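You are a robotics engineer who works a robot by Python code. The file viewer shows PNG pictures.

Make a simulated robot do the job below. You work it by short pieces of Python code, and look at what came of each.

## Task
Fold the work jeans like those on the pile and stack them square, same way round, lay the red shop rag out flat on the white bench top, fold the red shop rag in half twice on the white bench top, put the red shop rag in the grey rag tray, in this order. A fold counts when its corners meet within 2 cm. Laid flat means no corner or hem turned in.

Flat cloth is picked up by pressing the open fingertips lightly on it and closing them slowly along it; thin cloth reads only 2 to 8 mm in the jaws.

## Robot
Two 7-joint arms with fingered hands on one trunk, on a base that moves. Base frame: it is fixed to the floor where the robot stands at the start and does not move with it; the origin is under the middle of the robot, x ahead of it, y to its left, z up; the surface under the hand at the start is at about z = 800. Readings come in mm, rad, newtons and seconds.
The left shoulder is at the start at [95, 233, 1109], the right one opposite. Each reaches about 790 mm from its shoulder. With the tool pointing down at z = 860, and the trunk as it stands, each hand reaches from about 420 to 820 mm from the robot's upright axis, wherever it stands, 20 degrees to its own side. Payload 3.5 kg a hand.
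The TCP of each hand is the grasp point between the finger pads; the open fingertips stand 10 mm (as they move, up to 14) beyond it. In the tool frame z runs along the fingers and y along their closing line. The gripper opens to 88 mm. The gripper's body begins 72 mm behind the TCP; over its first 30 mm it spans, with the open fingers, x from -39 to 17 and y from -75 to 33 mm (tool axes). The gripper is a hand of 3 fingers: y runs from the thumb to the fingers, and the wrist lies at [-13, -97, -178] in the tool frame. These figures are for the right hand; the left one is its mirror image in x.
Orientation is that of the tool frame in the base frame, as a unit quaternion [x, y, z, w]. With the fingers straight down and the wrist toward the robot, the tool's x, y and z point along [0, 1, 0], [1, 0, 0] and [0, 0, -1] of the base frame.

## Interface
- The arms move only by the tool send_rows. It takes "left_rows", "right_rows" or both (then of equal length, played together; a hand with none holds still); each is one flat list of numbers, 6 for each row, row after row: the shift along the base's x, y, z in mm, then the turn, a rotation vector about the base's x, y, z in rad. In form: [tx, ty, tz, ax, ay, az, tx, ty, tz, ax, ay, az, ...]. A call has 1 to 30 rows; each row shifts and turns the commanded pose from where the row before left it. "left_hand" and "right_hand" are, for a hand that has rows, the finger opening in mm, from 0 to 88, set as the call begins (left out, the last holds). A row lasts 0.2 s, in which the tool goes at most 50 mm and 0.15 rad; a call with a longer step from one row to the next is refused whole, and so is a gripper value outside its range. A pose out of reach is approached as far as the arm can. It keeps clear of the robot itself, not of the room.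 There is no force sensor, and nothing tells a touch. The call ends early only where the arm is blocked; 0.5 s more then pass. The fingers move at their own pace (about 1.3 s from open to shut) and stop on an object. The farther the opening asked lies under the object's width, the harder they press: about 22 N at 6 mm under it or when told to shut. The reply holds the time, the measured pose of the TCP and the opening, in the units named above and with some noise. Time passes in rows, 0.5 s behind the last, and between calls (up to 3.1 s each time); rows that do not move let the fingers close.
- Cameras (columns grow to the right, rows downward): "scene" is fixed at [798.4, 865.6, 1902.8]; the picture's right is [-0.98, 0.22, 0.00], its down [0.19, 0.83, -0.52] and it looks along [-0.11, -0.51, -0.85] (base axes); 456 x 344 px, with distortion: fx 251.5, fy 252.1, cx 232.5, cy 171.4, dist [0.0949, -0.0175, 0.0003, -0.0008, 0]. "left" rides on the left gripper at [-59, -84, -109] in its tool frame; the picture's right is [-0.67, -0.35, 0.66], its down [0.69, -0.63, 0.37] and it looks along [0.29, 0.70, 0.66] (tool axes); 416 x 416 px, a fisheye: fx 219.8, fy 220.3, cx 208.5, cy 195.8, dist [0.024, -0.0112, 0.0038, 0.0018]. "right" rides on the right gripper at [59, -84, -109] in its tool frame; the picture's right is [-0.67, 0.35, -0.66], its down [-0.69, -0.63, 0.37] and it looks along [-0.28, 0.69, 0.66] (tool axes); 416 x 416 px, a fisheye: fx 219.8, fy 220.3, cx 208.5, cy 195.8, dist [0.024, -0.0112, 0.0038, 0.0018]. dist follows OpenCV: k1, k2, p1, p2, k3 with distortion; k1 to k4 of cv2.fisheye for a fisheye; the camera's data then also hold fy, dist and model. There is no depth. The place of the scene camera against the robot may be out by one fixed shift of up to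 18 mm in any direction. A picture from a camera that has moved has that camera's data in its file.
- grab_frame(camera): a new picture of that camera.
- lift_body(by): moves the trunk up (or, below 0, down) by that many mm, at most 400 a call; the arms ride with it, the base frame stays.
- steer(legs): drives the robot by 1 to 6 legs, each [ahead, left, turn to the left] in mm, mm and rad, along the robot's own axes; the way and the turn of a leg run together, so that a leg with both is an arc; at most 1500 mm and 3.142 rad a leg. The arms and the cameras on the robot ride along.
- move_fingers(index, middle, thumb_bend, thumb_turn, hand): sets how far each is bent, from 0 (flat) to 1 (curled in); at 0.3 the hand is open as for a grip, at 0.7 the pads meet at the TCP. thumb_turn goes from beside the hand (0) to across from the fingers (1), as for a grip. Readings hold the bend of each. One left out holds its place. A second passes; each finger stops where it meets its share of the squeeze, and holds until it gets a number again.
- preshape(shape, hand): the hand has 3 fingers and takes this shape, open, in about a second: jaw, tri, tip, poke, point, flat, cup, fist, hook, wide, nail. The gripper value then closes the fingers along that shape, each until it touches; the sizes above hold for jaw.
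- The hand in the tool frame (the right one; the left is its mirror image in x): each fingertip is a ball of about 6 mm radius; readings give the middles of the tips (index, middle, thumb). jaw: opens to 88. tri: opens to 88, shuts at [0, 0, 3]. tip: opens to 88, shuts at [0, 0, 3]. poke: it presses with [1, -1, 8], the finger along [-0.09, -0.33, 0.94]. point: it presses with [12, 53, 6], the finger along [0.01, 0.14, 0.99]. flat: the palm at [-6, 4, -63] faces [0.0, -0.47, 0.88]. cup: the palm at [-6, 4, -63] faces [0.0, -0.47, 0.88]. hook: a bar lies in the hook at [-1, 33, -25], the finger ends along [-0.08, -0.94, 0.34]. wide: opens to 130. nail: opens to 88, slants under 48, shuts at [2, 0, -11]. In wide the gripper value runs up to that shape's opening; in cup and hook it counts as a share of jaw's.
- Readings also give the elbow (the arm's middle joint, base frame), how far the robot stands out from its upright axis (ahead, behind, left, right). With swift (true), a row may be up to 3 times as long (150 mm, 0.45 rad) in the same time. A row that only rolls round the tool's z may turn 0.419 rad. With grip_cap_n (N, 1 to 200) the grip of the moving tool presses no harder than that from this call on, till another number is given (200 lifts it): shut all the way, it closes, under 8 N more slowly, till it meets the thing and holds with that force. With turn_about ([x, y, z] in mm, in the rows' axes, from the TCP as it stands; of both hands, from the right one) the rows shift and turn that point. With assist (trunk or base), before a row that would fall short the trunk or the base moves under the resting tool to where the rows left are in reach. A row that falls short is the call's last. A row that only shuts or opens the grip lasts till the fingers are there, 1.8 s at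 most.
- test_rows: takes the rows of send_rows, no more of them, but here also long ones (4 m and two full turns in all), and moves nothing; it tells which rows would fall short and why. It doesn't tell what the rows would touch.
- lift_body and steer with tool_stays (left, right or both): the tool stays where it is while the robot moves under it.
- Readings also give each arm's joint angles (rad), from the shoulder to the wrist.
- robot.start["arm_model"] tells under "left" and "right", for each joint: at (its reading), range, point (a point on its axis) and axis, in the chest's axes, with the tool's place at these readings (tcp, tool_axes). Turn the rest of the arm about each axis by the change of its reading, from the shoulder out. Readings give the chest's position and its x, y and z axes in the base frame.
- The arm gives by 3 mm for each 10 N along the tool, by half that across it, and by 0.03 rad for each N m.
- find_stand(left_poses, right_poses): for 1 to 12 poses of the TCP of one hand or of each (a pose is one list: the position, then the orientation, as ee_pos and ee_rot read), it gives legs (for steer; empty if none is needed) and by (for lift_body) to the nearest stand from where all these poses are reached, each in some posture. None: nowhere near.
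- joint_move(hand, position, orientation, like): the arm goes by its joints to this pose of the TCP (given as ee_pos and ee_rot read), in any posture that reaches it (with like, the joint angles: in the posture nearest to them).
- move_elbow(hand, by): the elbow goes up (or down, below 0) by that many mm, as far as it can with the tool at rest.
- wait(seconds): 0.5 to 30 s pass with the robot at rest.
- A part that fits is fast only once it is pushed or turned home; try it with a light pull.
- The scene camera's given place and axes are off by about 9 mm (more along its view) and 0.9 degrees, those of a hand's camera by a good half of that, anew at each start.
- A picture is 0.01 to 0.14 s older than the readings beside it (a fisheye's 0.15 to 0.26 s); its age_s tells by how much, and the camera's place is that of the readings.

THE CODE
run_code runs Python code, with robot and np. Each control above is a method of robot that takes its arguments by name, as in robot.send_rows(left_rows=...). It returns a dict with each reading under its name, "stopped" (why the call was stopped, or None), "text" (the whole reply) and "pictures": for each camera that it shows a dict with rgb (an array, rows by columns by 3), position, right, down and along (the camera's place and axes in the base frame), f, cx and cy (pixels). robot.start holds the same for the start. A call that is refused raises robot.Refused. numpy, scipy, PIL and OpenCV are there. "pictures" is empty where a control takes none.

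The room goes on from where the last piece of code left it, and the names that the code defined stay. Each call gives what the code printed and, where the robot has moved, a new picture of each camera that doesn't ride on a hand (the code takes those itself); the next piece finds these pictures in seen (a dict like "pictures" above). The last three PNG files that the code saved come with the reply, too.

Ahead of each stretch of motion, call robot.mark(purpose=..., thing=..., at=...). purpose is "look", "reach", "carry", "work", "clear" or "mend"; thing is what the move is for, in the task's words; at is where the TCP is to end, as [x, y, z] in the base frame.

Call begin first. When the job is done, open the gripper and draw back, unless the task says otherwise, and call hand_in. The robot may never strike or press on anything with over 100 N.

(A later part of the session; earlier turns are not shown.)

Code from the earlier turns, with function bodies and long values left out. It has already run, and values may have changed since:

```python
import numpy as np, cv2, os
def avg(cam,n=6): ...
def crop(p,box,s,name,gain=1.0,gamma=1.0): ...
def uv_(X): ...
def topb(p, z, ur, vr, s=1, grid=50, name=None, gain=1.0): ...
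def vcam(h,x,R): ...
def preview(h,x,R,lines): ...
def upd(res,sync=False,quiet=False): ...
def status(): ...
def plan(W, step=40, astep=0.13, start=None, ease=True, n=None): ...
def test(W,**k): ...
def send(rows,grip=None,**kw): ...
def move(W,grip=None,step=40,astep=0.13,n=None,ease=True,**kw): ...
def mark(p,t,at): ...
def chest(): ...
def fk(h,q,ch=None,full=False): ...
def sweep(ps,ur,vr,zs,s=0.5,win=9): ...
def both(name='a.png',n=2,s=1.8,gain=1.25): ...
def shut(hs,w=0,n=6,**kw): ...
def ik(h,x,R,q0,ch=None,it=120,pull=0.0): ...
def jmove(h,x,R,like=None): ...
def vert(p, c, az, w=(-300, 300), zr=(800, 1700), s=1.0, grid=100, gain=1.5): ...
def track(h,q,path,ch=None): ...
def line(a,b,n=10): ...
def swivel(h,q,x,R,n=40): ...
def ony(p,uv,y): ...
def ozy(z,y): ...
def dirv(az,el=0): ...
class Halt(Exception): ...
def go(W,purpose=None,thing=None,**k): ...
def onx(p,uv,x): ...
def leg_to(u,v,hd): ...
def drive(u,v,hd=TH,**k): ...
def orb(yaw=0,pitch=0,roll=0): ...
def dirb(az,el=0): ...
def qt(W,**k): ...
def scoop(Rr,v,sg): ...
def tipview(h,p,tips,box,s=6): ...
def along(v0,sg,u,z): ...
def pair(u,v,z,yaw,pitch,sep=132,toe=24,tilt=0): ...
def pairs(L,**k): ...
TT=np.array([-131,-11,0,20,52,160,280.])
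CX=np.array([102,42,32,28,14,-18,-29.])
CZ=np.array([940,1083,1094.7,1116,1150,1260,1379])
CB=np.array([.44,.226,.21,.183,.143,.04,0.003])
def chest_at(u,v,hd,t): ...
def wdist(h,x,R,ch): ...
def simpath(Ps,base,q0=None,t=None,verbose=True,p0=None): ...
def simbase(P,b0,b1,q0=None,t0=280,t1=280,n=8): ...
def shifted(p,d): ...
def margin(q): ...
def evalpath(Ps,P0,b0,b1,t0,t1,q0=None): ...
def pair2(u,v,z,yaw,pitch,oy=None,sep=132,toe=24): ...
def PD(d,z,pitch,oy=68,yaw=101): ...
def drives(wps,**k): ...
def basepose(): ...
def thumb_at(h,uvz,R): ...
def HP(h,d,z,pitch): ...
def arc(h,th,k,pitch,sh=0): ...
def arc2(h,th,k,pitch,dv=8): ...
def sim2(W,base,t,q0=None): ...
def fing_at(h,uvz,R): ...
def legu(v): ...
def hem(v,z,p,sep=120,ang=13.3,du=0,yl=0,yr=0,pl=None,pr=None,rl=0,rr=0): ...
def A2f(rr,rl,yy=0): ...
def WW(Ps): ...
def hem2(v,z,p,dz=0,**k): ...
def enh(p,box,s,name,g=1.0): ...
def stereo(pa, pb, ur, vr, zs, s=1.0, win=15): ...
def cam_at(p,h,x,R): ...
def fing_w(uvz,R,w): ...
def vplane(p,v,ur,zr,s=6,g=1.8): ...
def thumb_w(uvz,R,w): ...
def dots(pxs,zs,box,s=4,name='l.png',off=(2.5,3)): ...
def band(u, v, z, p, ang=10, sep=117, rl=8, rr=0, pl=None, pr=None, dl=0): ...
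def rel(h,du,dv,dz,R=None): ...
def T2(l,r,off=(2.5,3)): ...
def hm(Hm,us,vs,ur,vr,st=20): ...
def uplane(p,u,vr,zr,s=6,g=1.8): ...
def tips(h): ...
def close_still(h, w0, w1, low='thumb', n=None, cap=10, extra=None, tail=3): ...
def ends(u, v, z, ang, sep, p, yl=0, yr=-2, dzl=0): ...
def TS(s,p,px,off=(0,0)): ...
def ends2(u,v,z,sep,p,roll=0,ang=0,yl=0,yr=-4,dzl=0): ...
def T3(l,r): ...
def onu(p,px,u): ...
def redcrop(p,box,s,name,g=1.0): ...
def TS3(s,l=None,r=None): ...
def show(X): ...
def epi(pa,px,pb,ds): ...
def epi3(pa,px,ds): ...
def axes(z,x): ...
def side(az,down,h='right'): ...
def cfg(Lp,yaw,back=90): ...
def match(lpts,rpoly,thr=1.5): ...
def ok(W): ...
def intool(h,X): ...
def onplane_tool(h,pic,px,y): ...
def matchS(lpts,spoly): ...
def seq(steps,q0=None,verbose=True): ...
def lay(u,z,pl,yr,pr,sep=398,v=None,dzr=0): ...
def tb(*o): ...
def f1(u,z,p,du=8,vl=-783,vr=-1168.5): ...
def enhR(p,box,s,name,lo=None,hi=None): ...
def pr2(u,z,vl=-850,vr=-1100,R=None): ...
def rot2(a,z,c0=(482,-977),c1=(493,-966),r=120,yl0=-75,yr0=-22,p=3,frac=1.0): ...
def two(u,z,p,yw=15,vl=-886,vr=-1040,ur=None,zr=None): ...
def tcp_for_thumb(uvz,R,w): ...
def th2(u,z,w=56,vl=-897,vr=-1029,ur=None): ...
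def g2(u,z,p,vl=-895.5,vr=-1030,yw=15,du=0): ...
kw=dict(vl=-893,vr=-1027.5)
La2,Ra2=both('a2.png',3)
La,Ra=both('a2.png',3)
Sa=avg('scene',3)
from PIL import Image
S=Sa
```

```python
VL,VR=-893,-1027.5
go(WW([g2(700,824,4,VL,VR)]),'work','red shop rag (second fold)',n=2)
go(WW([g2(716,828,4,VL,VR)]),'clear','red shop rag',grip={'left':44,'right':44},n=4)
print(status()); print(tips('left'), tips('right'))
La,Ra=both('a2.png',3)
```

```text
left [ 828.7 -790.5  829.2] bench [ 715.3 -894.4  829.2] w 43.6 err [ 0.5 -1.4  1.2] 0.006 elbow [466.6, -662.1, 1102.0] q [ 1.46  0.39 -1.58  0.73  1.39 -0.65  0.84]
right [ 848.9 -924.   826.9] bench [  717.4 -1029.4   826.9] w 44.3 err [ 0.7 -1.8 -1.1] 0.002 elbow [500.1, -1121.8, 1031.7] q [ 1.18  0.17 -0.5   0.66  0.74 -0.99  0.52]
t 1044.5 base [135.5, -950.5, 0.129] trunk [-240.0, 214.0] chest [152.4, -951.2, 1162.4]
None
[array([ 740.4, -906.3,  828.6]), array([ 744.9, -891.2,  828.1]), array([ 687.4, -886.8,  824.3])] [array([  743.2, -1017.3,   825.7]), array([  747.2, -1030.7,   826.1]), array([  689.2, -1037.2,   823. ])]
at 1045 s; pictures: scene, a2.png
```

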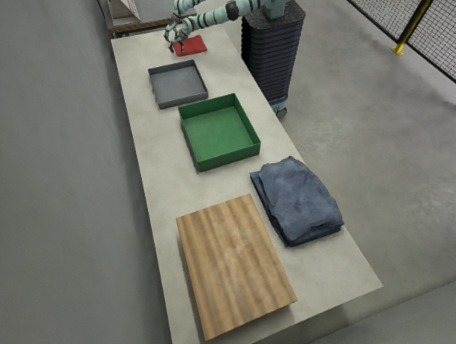

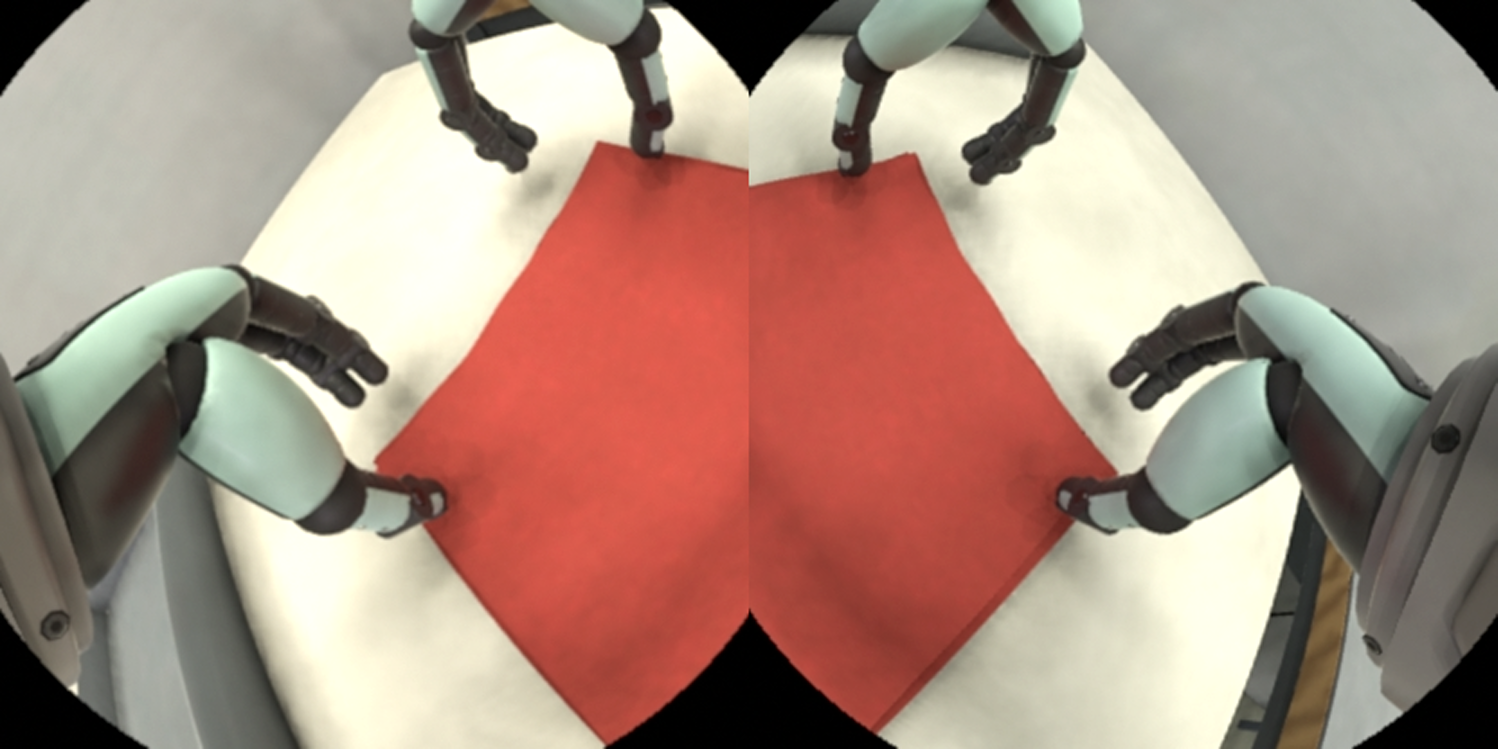

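```python
La2,Ra2=avg('left',5),avg('right',5)
crop(La2,(290,60,380,130),10,'c1.png',1.1); crop(Ra2,(50,65,140,135),10,'c2.png',1.1)
a=Image.open('c1.png');b=Image.open('c2.png');Image.fromarray(np.hstack([np.array(a),np.array(b)])).save('c1.png')
crop(La2,(185,220,275,310),10,'c3.png',1.1); crop(Ra2,(150,220,240,310),10,'c2.png',1.1)
a=Image.open('c3.png');b=Image.open('c2.png');Image.fromarray(np.hstack([np.array(a),np.array(b)])).save('c2.png')
topb(La2,812,(480,780),(-1100,-830),s=3,name='t1.png');topb(Ra2,812,(480,780),(-1100,-830),s=3,name='t2.png')
Image.fromarray(np.hstack([np.array(Image.open('t1.png')),np.array(Image.open('t2.png'))])).save('c3.png')
for n in('c1.png','c2.png','c3.png'): Image.open(n).copy().save(n)
```

```text
at 1045 s; pictures: c1.png, c2.png, c3.png
```

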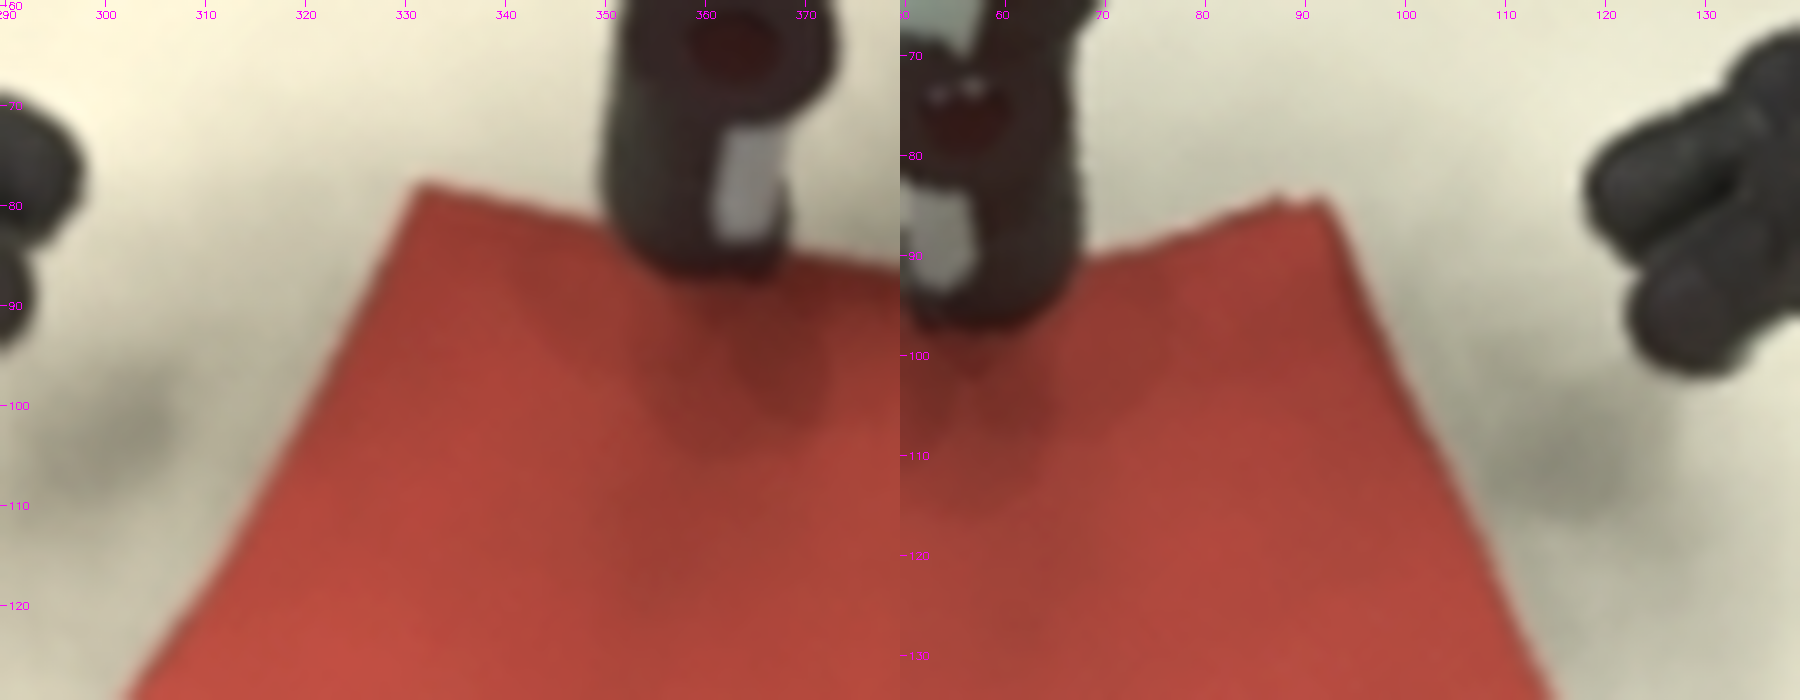

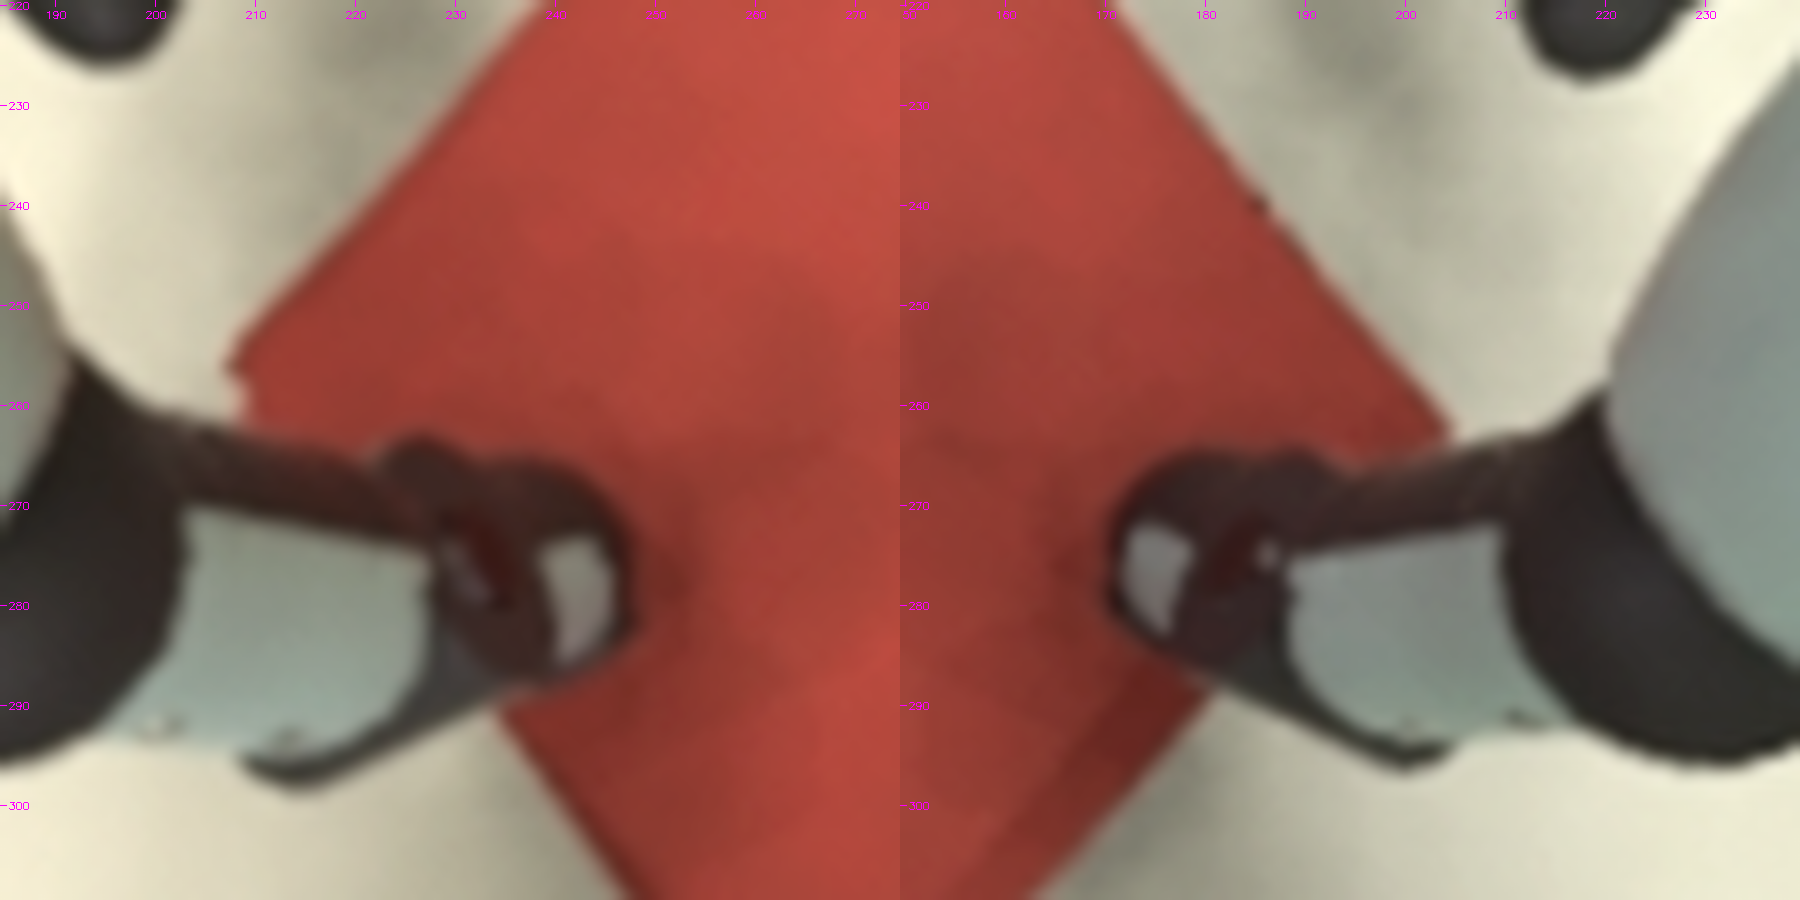

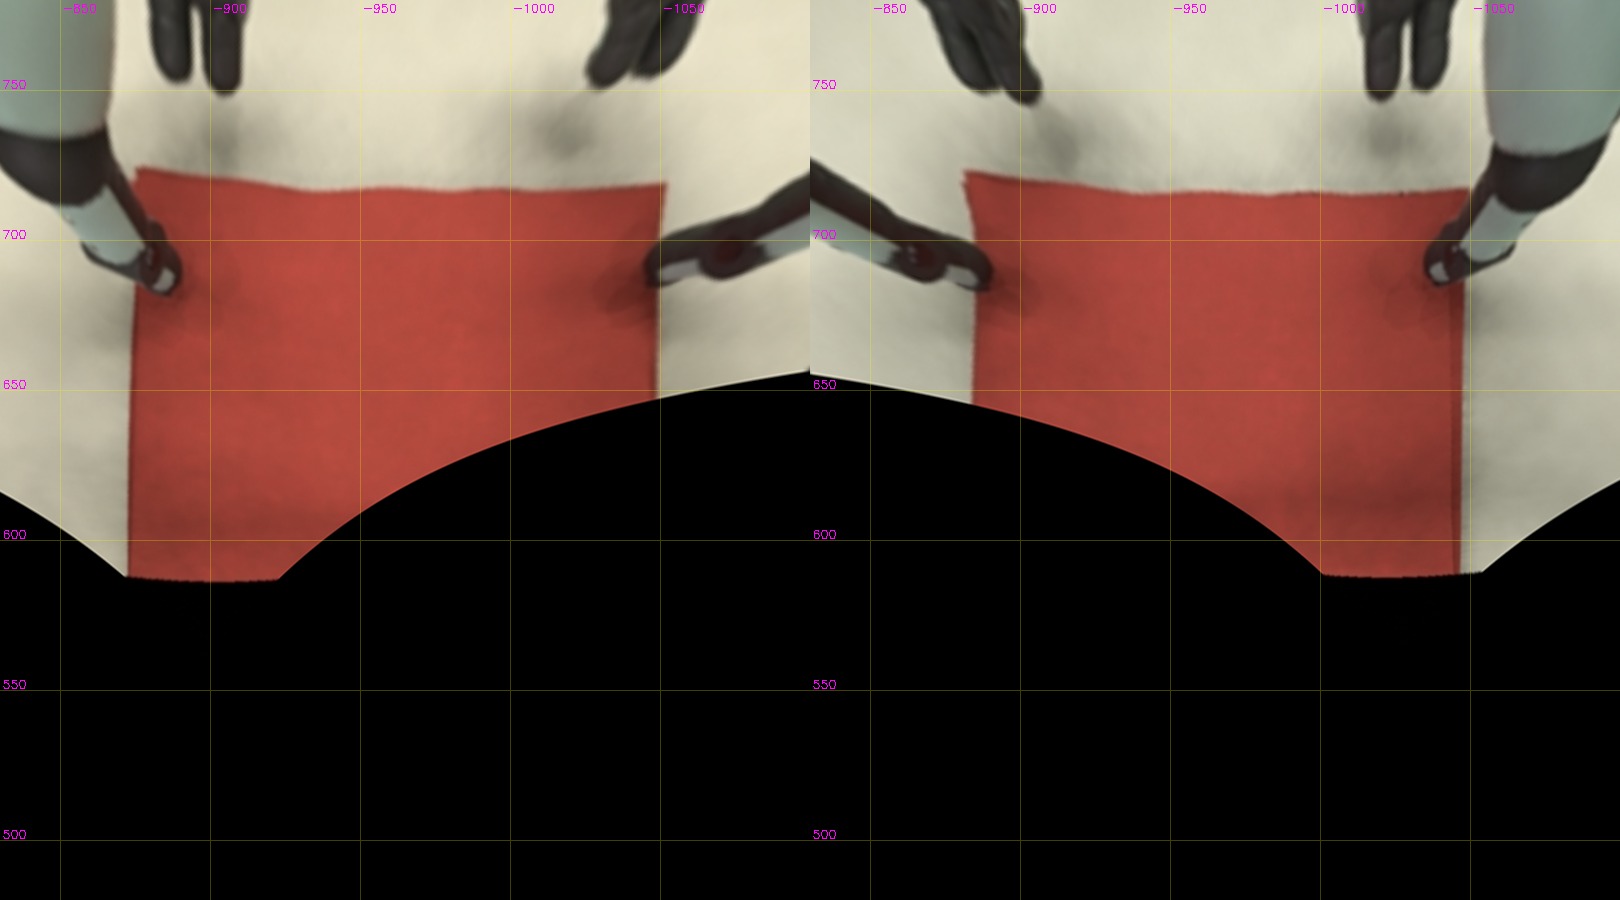

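```python
W=WW([g2(712,860,4,VL,VR),g2(640,905,4,VL,VR)])
print(qt(W,n=7))
go(W,'clear','red shop rag',grip={'left':20,'right':20},n=7)
print(status())
La2,Ra2=both('a2.png',4)
topb(La2,812,(440,780),(-1100,-830),s=3,name='t1.png');topb(Ra2,812,(440,780),(-1100,-830),s=3,name='t2.png')
Image.fromarray(np.hstack([np.array(Image.open('t1.png')),np.array(Image.open('t2.png'))])).save('c3.png')
Image.open('a2.png').copy().save('a2.png')
S=avg('scene',5); crop(S,(160,20,220,70),14,'c1.png',1.1)
```

```text
every row is in reach
left [ 754.6 -802.3  904.6] bench [ 640.3 -896.2  904.6] w 21.0 err [ 1.7 -3.  -0.4] 0.003 elbow [452.3, -591.7, 1180.2] q [ 1.61  0.71 -1.65  1.43  1.2  -0.9   1.41]
right [ 773.2 -933.5  903.5] bench [  641.2 -1028.7   903.5] w 19.9 err [ 0.3 -1.1 -1.5] 0.002 elbow [478.0, -1178.7, 988.7] q [ 0.96  0.29 -0.45  1.4   0.83 -1.57  0.88]
t 1047.2 base [135.5, -950.5, 0.129] trunk [-240.0, 214.0] chest [151.3, -950.9, 1164.4]
None
at 1047 s; pictures: scene, c3.png, a2.png, c1.png
```

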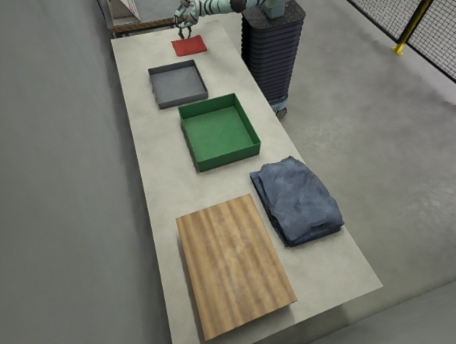

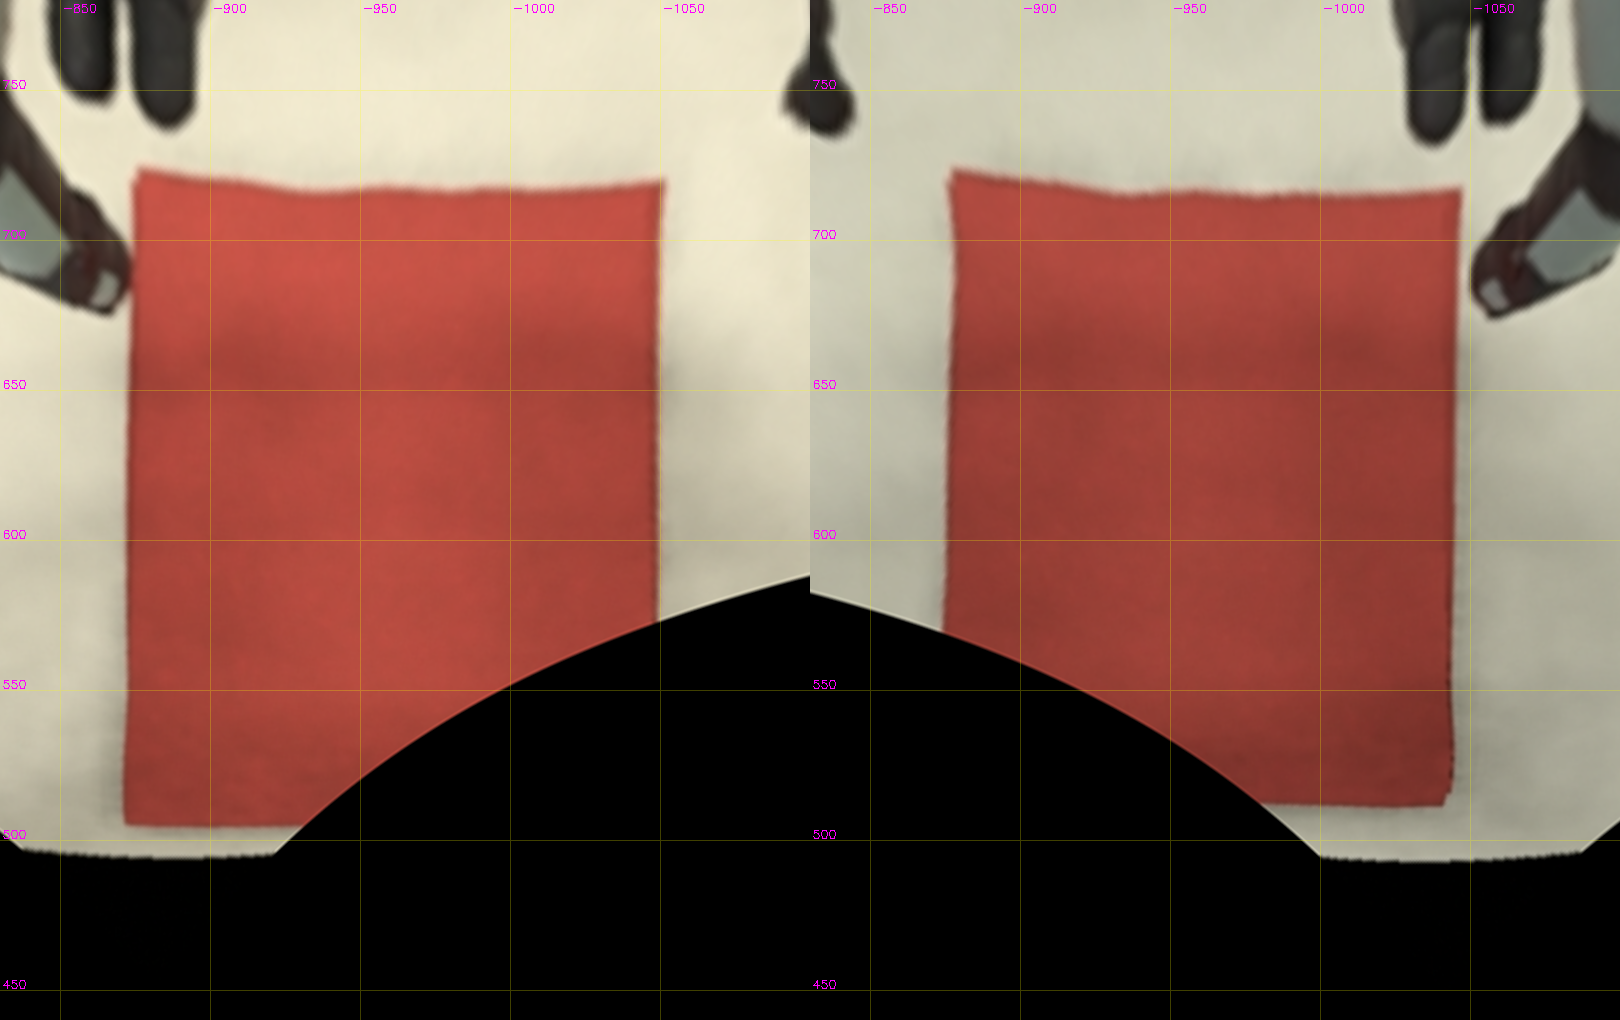

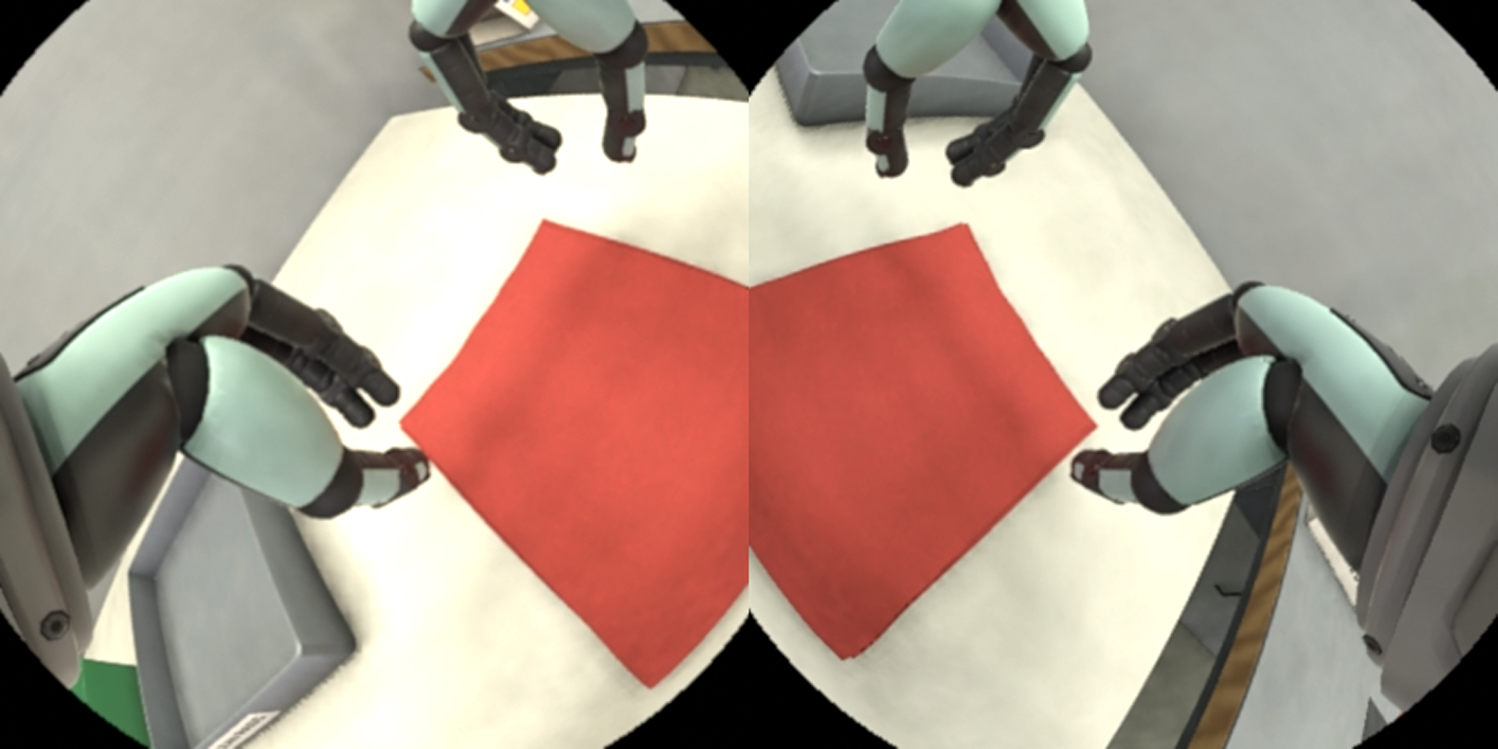

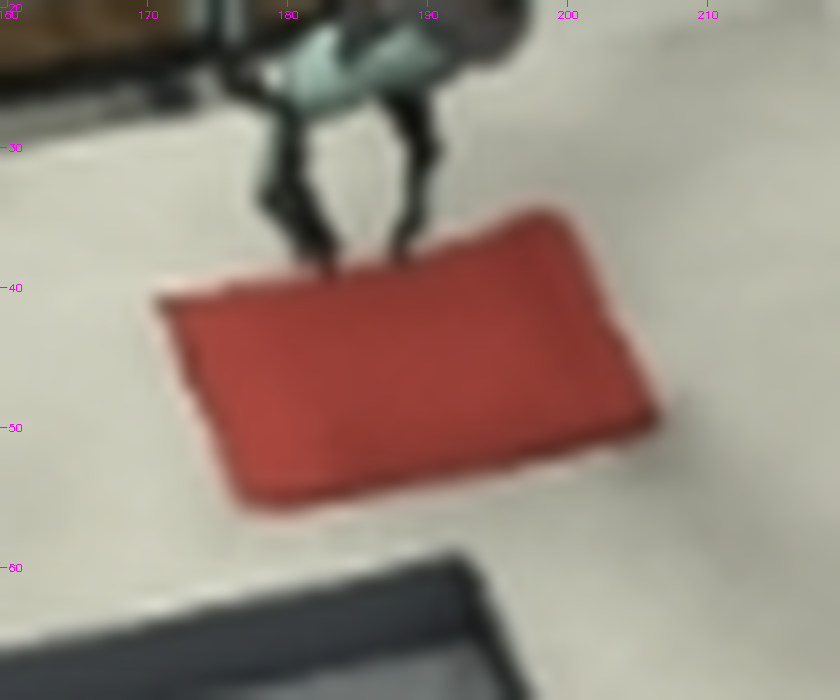

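```python
VL,VR=-895,-1026
steps=[((7,-960,0),62,g2(575,811,4,VL,VR)),((-165,-960,0),62,g2(403,811,4,VL,VR)),((-165,-960,0),62,g2(350,811,4,VL,VR)),
 ((-165,-960,0),62,g2(325,850,25,VL,VR)),((-165,-960,0),62,th2(262,790,56,VL,VR)),((-165,-960,0),62,th2(299,769,56,VL,VR)),((-165,-960,0),62,th2(302,806,4,VL,VR)),
 ((-165,-960,0),62,g2(400,940,62,VL,VR)),((-165,-960,0),62,g2(560,1090,62,VL,VR))]
q=seq(steps)
print()
dv=960-585
steps=[((35,-585,0),62,g2(760,1090,62,VL+dv,VR+dv)),((35,-585,0),62,g2(865,1010,62,VL+dv,VR+dv)),((35,-585,0),62,g2(810,930,50,VL+dv,VR+dv)),((35,-585,0),62,g2(750,870,30,VL+dv,VR+dv)),((35,-585,0),62,g2(712,828,10,VL+dv,VR+dv))]
q=seq(steps,q0=q)
```

```text
(7, -960, 0) 62 l [ 574. -895.  811.] [ 1.42  0.69 -1.66  1.56  0.86 -0.95  1.7 ] e 0 0.0 wd 460 elb [ 357. -628. 1116.]
(7, -960, 0) 62 r [  576. -1026.   811.] [ 0.72  0.3  -0.55  1.53  0.65 -1.43  0.91] e 0 0.0 wd 462 elb [  257. -1247.   928.]
(-165, -960, 0) 62 l [ 402. -895.  811.] [ 1.42  0.69 -1.66  1.56  0.85 -0.96  1.7 ] e 0 0.0 wd 460 elb [ 185. -628. 1116.]
(-165, -960, 0) 62 r [  404. -1026.   811.] [ 0.72  0.3  -0.55  1.53  0.65 -1.43  0.91] e 0 0.0 wd 462 elb [   85. -1247.   928.]
(-165, -960, 0) 62 l [ 349. -895.  811.] [ 1.38  0.75 -1.66  1.79  0.79 -1.13  1.87] e 0 0.0 wd 416 elb [ 176. -608. 1112.]
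(-165, -960, 0) 62 r [  351. -1026.   811.] [ 0.59  0.31 -0.57  1.76  0.63 -1.56  1.  ] e 0 0.0 wd 417 elb [   50. -1258.   905.]
(-165, -960, 0) 62 l [ 324. -895.  850.] [ 1.21  0.83 -1.6   2.06  0.32 -1.43  2.18] e 0 0.0 wd 357 elb [ 150. -575. 1078.]
(-165, -960, 0) 62 r [  326. -1026.   850.] [ 0.4   0.4  -0.64  2.03  0.2  -1.27  1.05] e 0 0.0 wd 358 elb [   -5. -1291.   887.]
(-165, -960, 0) 62 l [ 275. -895.  821.] [ 0.84  0.67 -1.72  1.83 -0.59 -1.8   2.63] e 0 0.0 wd 416 elb [  88. -586.  969.]
(-165, -960, 0) 62 r [  275. -1026.   821.] [ 0.    0.31 -0.69  1.82 -1.69 -0.59  2.13] e 0 0.0 wd 415 elb [ -132. -1276.   863.]
(-165, -960, 0) 62 l [ 312. -895.  800.] [ 0.87  0.62 -1.72  1.66 -0.6  -1.72  2.7 ] e 0 0.0 wd 450 elb [  98. -601.  970.]
(-165, -960, 0) 62 r [  312. -1026.   800.] [ 0.12  0.3  -0.69  1.65 -1.73 -0.63  2.27] e 0 0.0 wd 450 elb [  -94. -1271.   862.]
(-165, -960, 0) 62 l [ 303. -892.  814.] [ 0.88  0.66 -1.72  1.75 -0.58 -1.74  2.67] e 0 0.0 wd 434 elb [  97. -591.  975.]
(-165, -960, 0) 62 r [  303. -1029.   814.] [ 0.08  0.31 -0.67  1.73 -1.7  -0.59  2.18] e 0 0.0 wd 433 elb [ -107. -1274.   862.]
(-165, -960, 0) 62 l [ 399. -895.  940.] [ 1.18  0.8  -1.6   1.87 -0.34 -1.53  2.51] e 0 0.0 wd 401 elb [ 148. -580. 1066.]
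(-165, -960, 0) 62 r [  401. -1026.   940.] [ 0.37  0.29 -0.52  1.84 -0.78 -0.53  1.32] e 0 0.0 wd 402 elb [  -12. -1264.   877.]
(-165, -960, 0) 62 l [ 559. -895. 1090.] [ 1.59  0.77 -1.57  1.43 -0.19 -0.98  2.43] e 0 0.0 wd 482 elb [ 188. -622. 1174.]
(-165, -960, 0) 62 r [  561. -1026.  1090.] [ 1.01  0.4  -0.5   1.4  -0.24 -0.57  1.21] e 0 0.0 wd 484 elb [  150. -1256.  1002.]

(35, -585, 0) 62 l [ 759. -520. 1090.] [ 1.59  0.77 -1.57  1.43 -0.19 -0.98  2.43] e 0 0.0 wd 482 elb [ 388. -247. 1174.]
(35, -585, 0) 62 r [ 761. -651. 1090.] [ 1.01  0.4  -0.5   1.4  -0.24 -0.57  1.21] e 0 0.0 wd 484 elb [ 350. -881. 1002.]
(35, -585, 0) 62 l [ 864. -520. 1010.] [ 1.44  0.19 -1.18  0.23 -1.51 -0.47  2.98] e 10 0.16 wd 602 elb [ 391. -398. 1088.]
(35, -585, 0) 62 r [ 866. -651. 1010.] [ 1.44  0.01  1.02  0.19 -1.27  0.44  0.29] e 12 0.01 wd 603 elb [ 390. -768. 1089.]
(35, -585, 0) 62 l [ 809. -520.  930.] [ 1.18  0.35 -0.94  0.78 -0.77 -0.38  2.05] e 0 0.0 wd 567 elb [ 373. -326. 1033.]
(35, -585, 0) 62 r [ 811. -651.  930.] [ 1.04  0.05 -0.04  0.75 -2.84  0.1  -2.98] e 14 0.34 wd 569 elb [ 346. -788.  990.]
(35, -585, 0) 62 l [ 749. -520.  870.] [ 1.25  0.53 -1.29  1.09  0.23 -0.62  1.6 ] e 0 0.0 wd 534 elb [ 378. -283. 1061.]
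(35, -585, 0) 62 r [ 751. -651.  870.] [ 1.84  0.27 -2.55  1.09 -2.84  0.62 -0.39] e 17 0.52 wd 536 elb [ 404. -778. 1186.]
(35, -585, 0) 62 l [ 711. -520.  828.] [ 1.4   0.52 -1.53  1.05  0.93 -0.69  1.28] e 0 0.0 wd 539 elb [ 392. -299. 1095.]
(35, -585, 0) 62 r [ 713. -651.  828.] [ 1.83  0.28 -2.55  1.02 -2.58  0.21 -0.96] e 0 0.0 wd 541 elb [ 404. -781. 1184.]
at 1047 s; pictures: none, as the robot has not moved
```

```python
print(TT,CX,CZ,CB)
for t in (62,0,-60,-100,-150,-200,-240):
    ch=chest_at(35,-585,0,t)
    print(t,uv_(ch[0]).round(),[round(wdist('left',*g2(u,z,p,VL+dv,VR+dv)['left'],ch)) for u,z,p in ((760,1090,62),(870,1040,62),(870,1000,62),(810,930,50),(750,870,30),(712,828,10))])
```

```text
[-131.  -11.    0.   20.   52.  160.  280.] [102.  42.  32.  28.  14. -18. -29.] [ 940.  1083.  1094.7 1116.  1150.  1260.  1379. ] [0.44  0.226 0.21  0.183 0.143 0.04  0.003]
62 [  46. -585. 1160.] [482, 599, 609, 567, 534, 539]
0 [  67. -585. 1095.] [452, 564, 571, 524, 490, 497]
-60 [ 102. -585. 1025.] [420, 524, 525, 474, 441, 449]
-100 [ 122. -585.  977.] [411, 507, 504, 450, 417, 427]
-150 [ 137. -585.  940.] [409, 498, 492, 435, 403, 414]
-200 [ 137. -585.  940.] [409, 498, 492, 435, 403, 414]
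-240 [ 137. -585.  940.] [409, 498, 492, 435, 403, 414]
at 1047 s; pictures: none, as the robot has not moved
```

```python
W=WW([g2(585,865,4,VL,VR),g2(578,830,4,VL,VR)])
print(qt(W,n=6))
go(W,'reach','red shop rag',grip={'left':8,'right':8},n=6)
print(status()); print(tips('left'),tips('right'))
La2,Ra2=both('a2.png',3)
```

```text
every row is in reach
left [ 692.3 -811.9  830.3] bench [ 577.3 -897.3  830.3] w 6.6 err [ 0.6 -2.3  0.3] 0.001 elbow [440.8, -570.2, 1134.2] q [ 1.45  0.72 -1.67  1.63  0.88 -0.99  1.72]
right [ 710.5 -939.8  829.3] bench [  578.2 -1026.5   829.3] w 7.5 err [-0.7 -0.6 -0.7] 0.003 elbow [426.3, -1202.7, 932.4] q [ 0.72  0.3  -0.54  1.59  0.68 -1.51  0.94]
t 1048.8 base [135.5, -950.5, 0.129] trunk [-240.0, 214.0] chest [151.6, -951.3, 1163.7]
None
[array([ 586.3, -904.7,  828.5]), array([ 588.4, -890.8,  827.5]), array([ 567.9, -895.3,  827.9])] [array([  587.2, -1019.1,   826.2]), array([  588.9, -1032.7,   826.8]), array([  567.1, -1029.2,   827.3])]
at 1049 s; pictures: scene, a2.png
```

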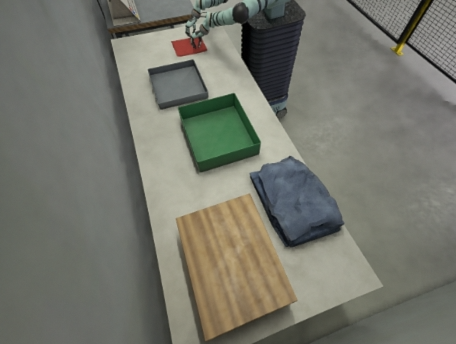

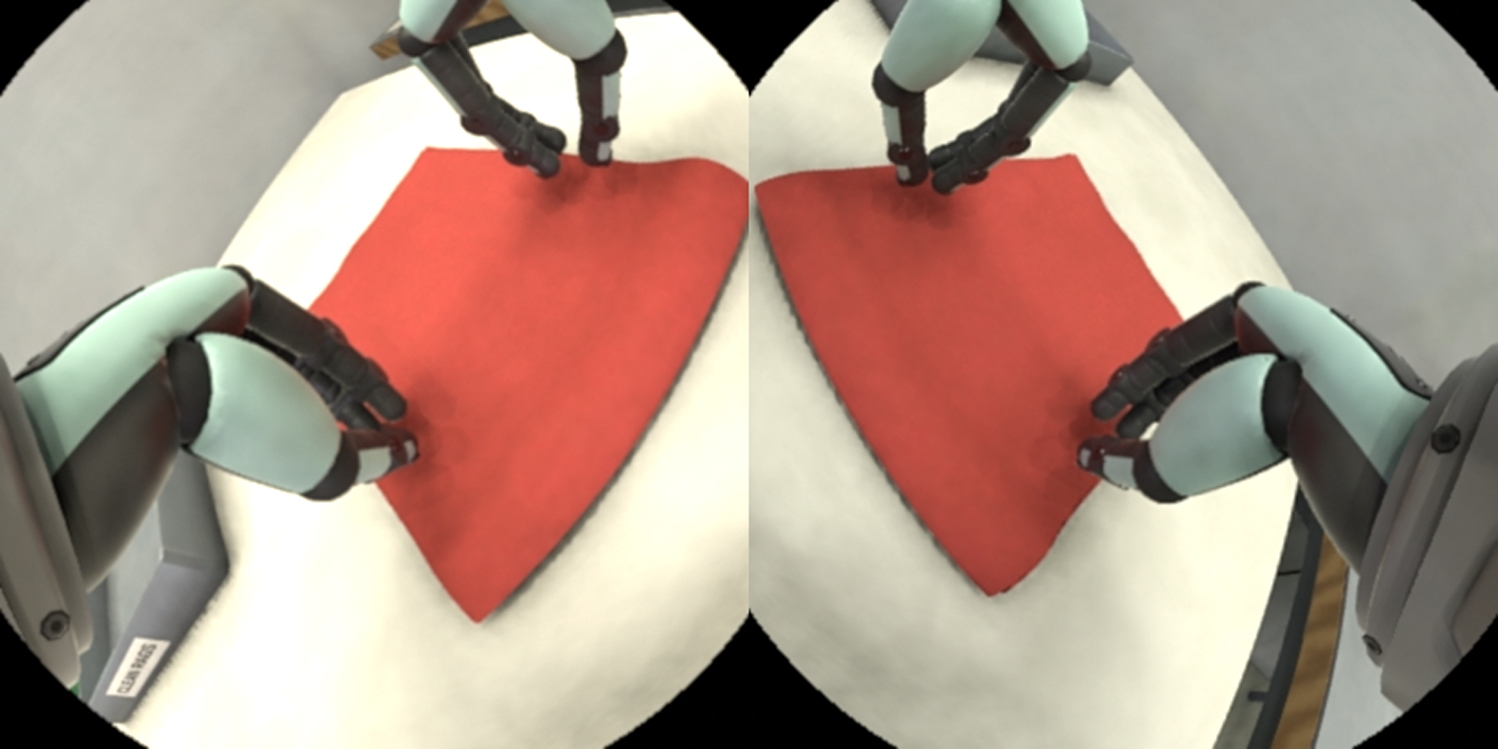

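```python
def prs(u,z): 
    P=g2(u,z,4,VL,VR); return {'left':(P['left'][0]+[0,0,-0.3],P['left'][1]),'right':(P['right'][0]+[0,0,0.7],P['right'][1])}
go(WW([prs(578,812.5)]),'work','red shop rag (slide to the bench edge)',n=4)
print(status()); print(tips('left'),tips('right'))
La2,Ra2=both('a2.png',3)
```

```text
left [ 692.1 -811.6  812.9] bench [ 577.1 -897.   812.9] w 6.7 err [ 0.4 -2.   0.7] 0.001 elbow [443.0, -572.8, 1121.5] q [ 1.42  0.7  -1.67  1.59  0.85 -0.97  1.72]
right [ 709.1 -940.7  814.5] bench [  576.7 -1027.2   814.5] w 7.6 err [-2.1 -1.5  1.3] 0.002 elbow [422.7, -1202.6, 930.3] q [ 0.71  0.29 -0.55  1.55  0.65 -1.45  0.92]
t 1050.0 base [135.5, -950.5, 0.129] trunk [-240.0, 214.0] chest [149.4, -951.1, 1163.4]
None
[array([ 586.1, -904.4,  811.1]), array([ 588.7, -890.7,  809.6]), array([ 567.8, -895. ,  810.5])] [array([  585.7, -1019.8,   811.4]), array([  588.4, -1033.8,   812.3]), array([  567. , -1029.9,   811.7])]
at 1050 s; pictures: scene, a2.png
```

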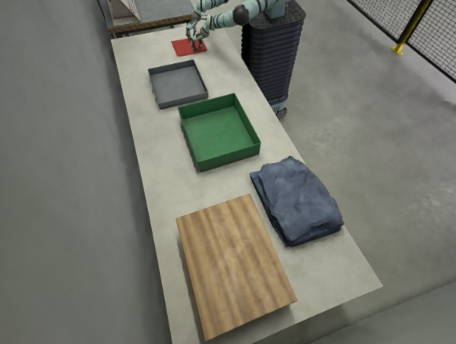

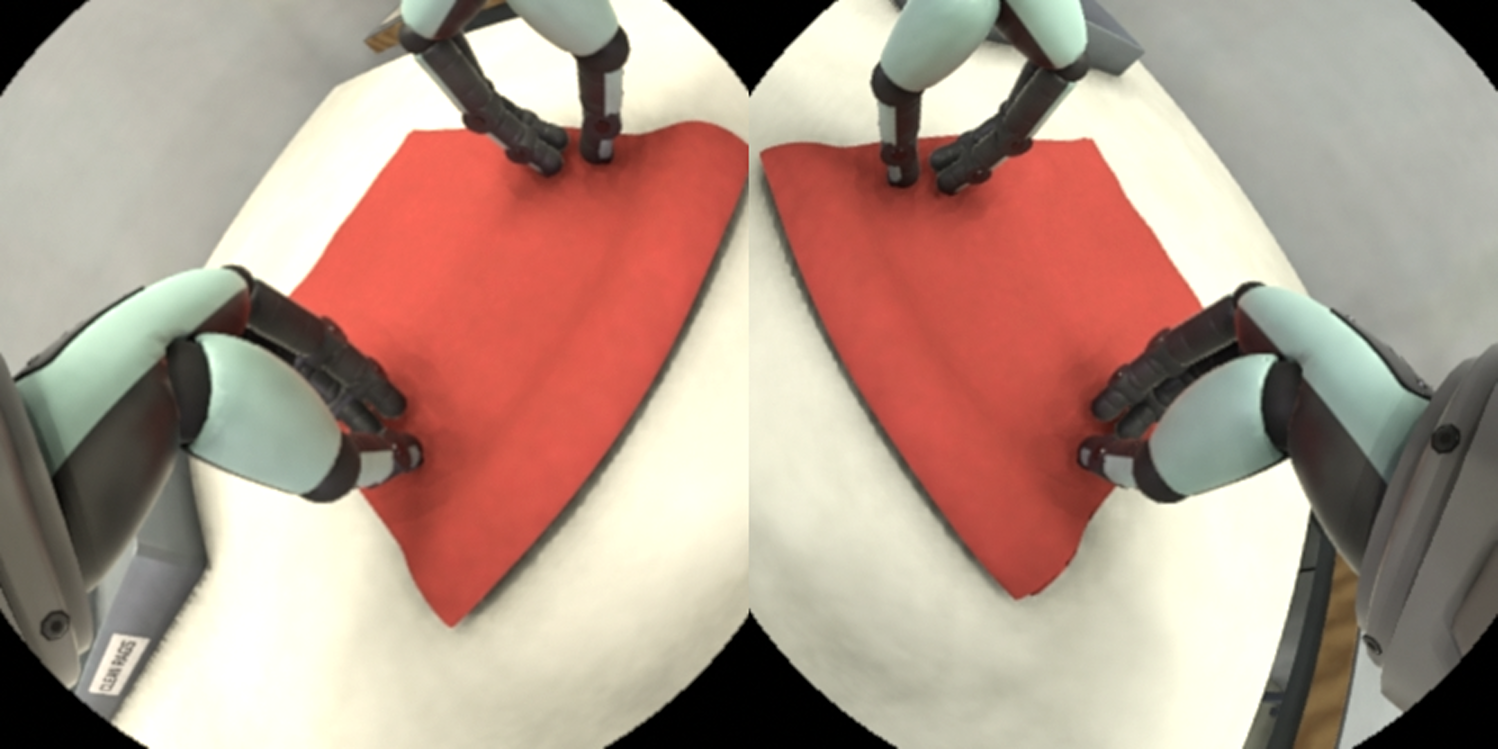

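```python
Lb,Rb=La2,Ra2
go(WW([prs(577,810.5)]),'work','red shop rag (slide to the bench edge)',n=1)
go(WW([prs(538,810.5)]),n=6)
print(status()); print(tips('left'),tips('right'))
La2,Ra2=both('a2.png',3)
topb(La2,810,(420,740),(-1100,-830),s=3,name='t1.png');topb(Ra2,810,(420,740),(-1100,-830),s=3,name='t2.png')
Image.fromarray(np.hstack([np.array(Image.open('t1.png')),np.array(Image.open('t2.png'))])).save('c3.png')
Image.open('a2.png').copy().save('a2.png')
S=avg('scene',5); crop(S,(160,20,230,70),12,'c1.png',1.1)
```

```text
left [ 654.  -817.   813.4] bench [ 538.6 -897.3  813.4] w 7.7 err [ 1.9 -2.   3.2] 0.003 elbow [433.8, -558.5, 1119.6] q [ 1.39  0.74 -1.66  1.75  0.79 -1.09  1.85]
right [ 672.  -944.6  814.1] bench [  539.4 -1026.1   814.1] w 7.2 err [ 0.4 -0.1  2.9] 0.002 elbow [399.5, -1211.4, 914.5] q [ 0.61  0.3  -0.56  1.72  0.63 -1.54  0.98]
t 1052.6 base [135.5, -950.5, 0.129] trunk [-240.0, 214.0] chest [149.1, -952.5, 1162.7]
None
[array([ 547.7, -904.7,  811.6]), array([ 550.2, -891. ,  810. ]), array([ 527.9, -895.2,  810.3])] [array([  548.4, -1018.7,   811. ]), array([  551.4, -1032.8,   810.5]), array([  530.4, -1028.5,   810.9])]
at 1053 s; pictures: scene, c3.png, a2.png, c1.png
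```

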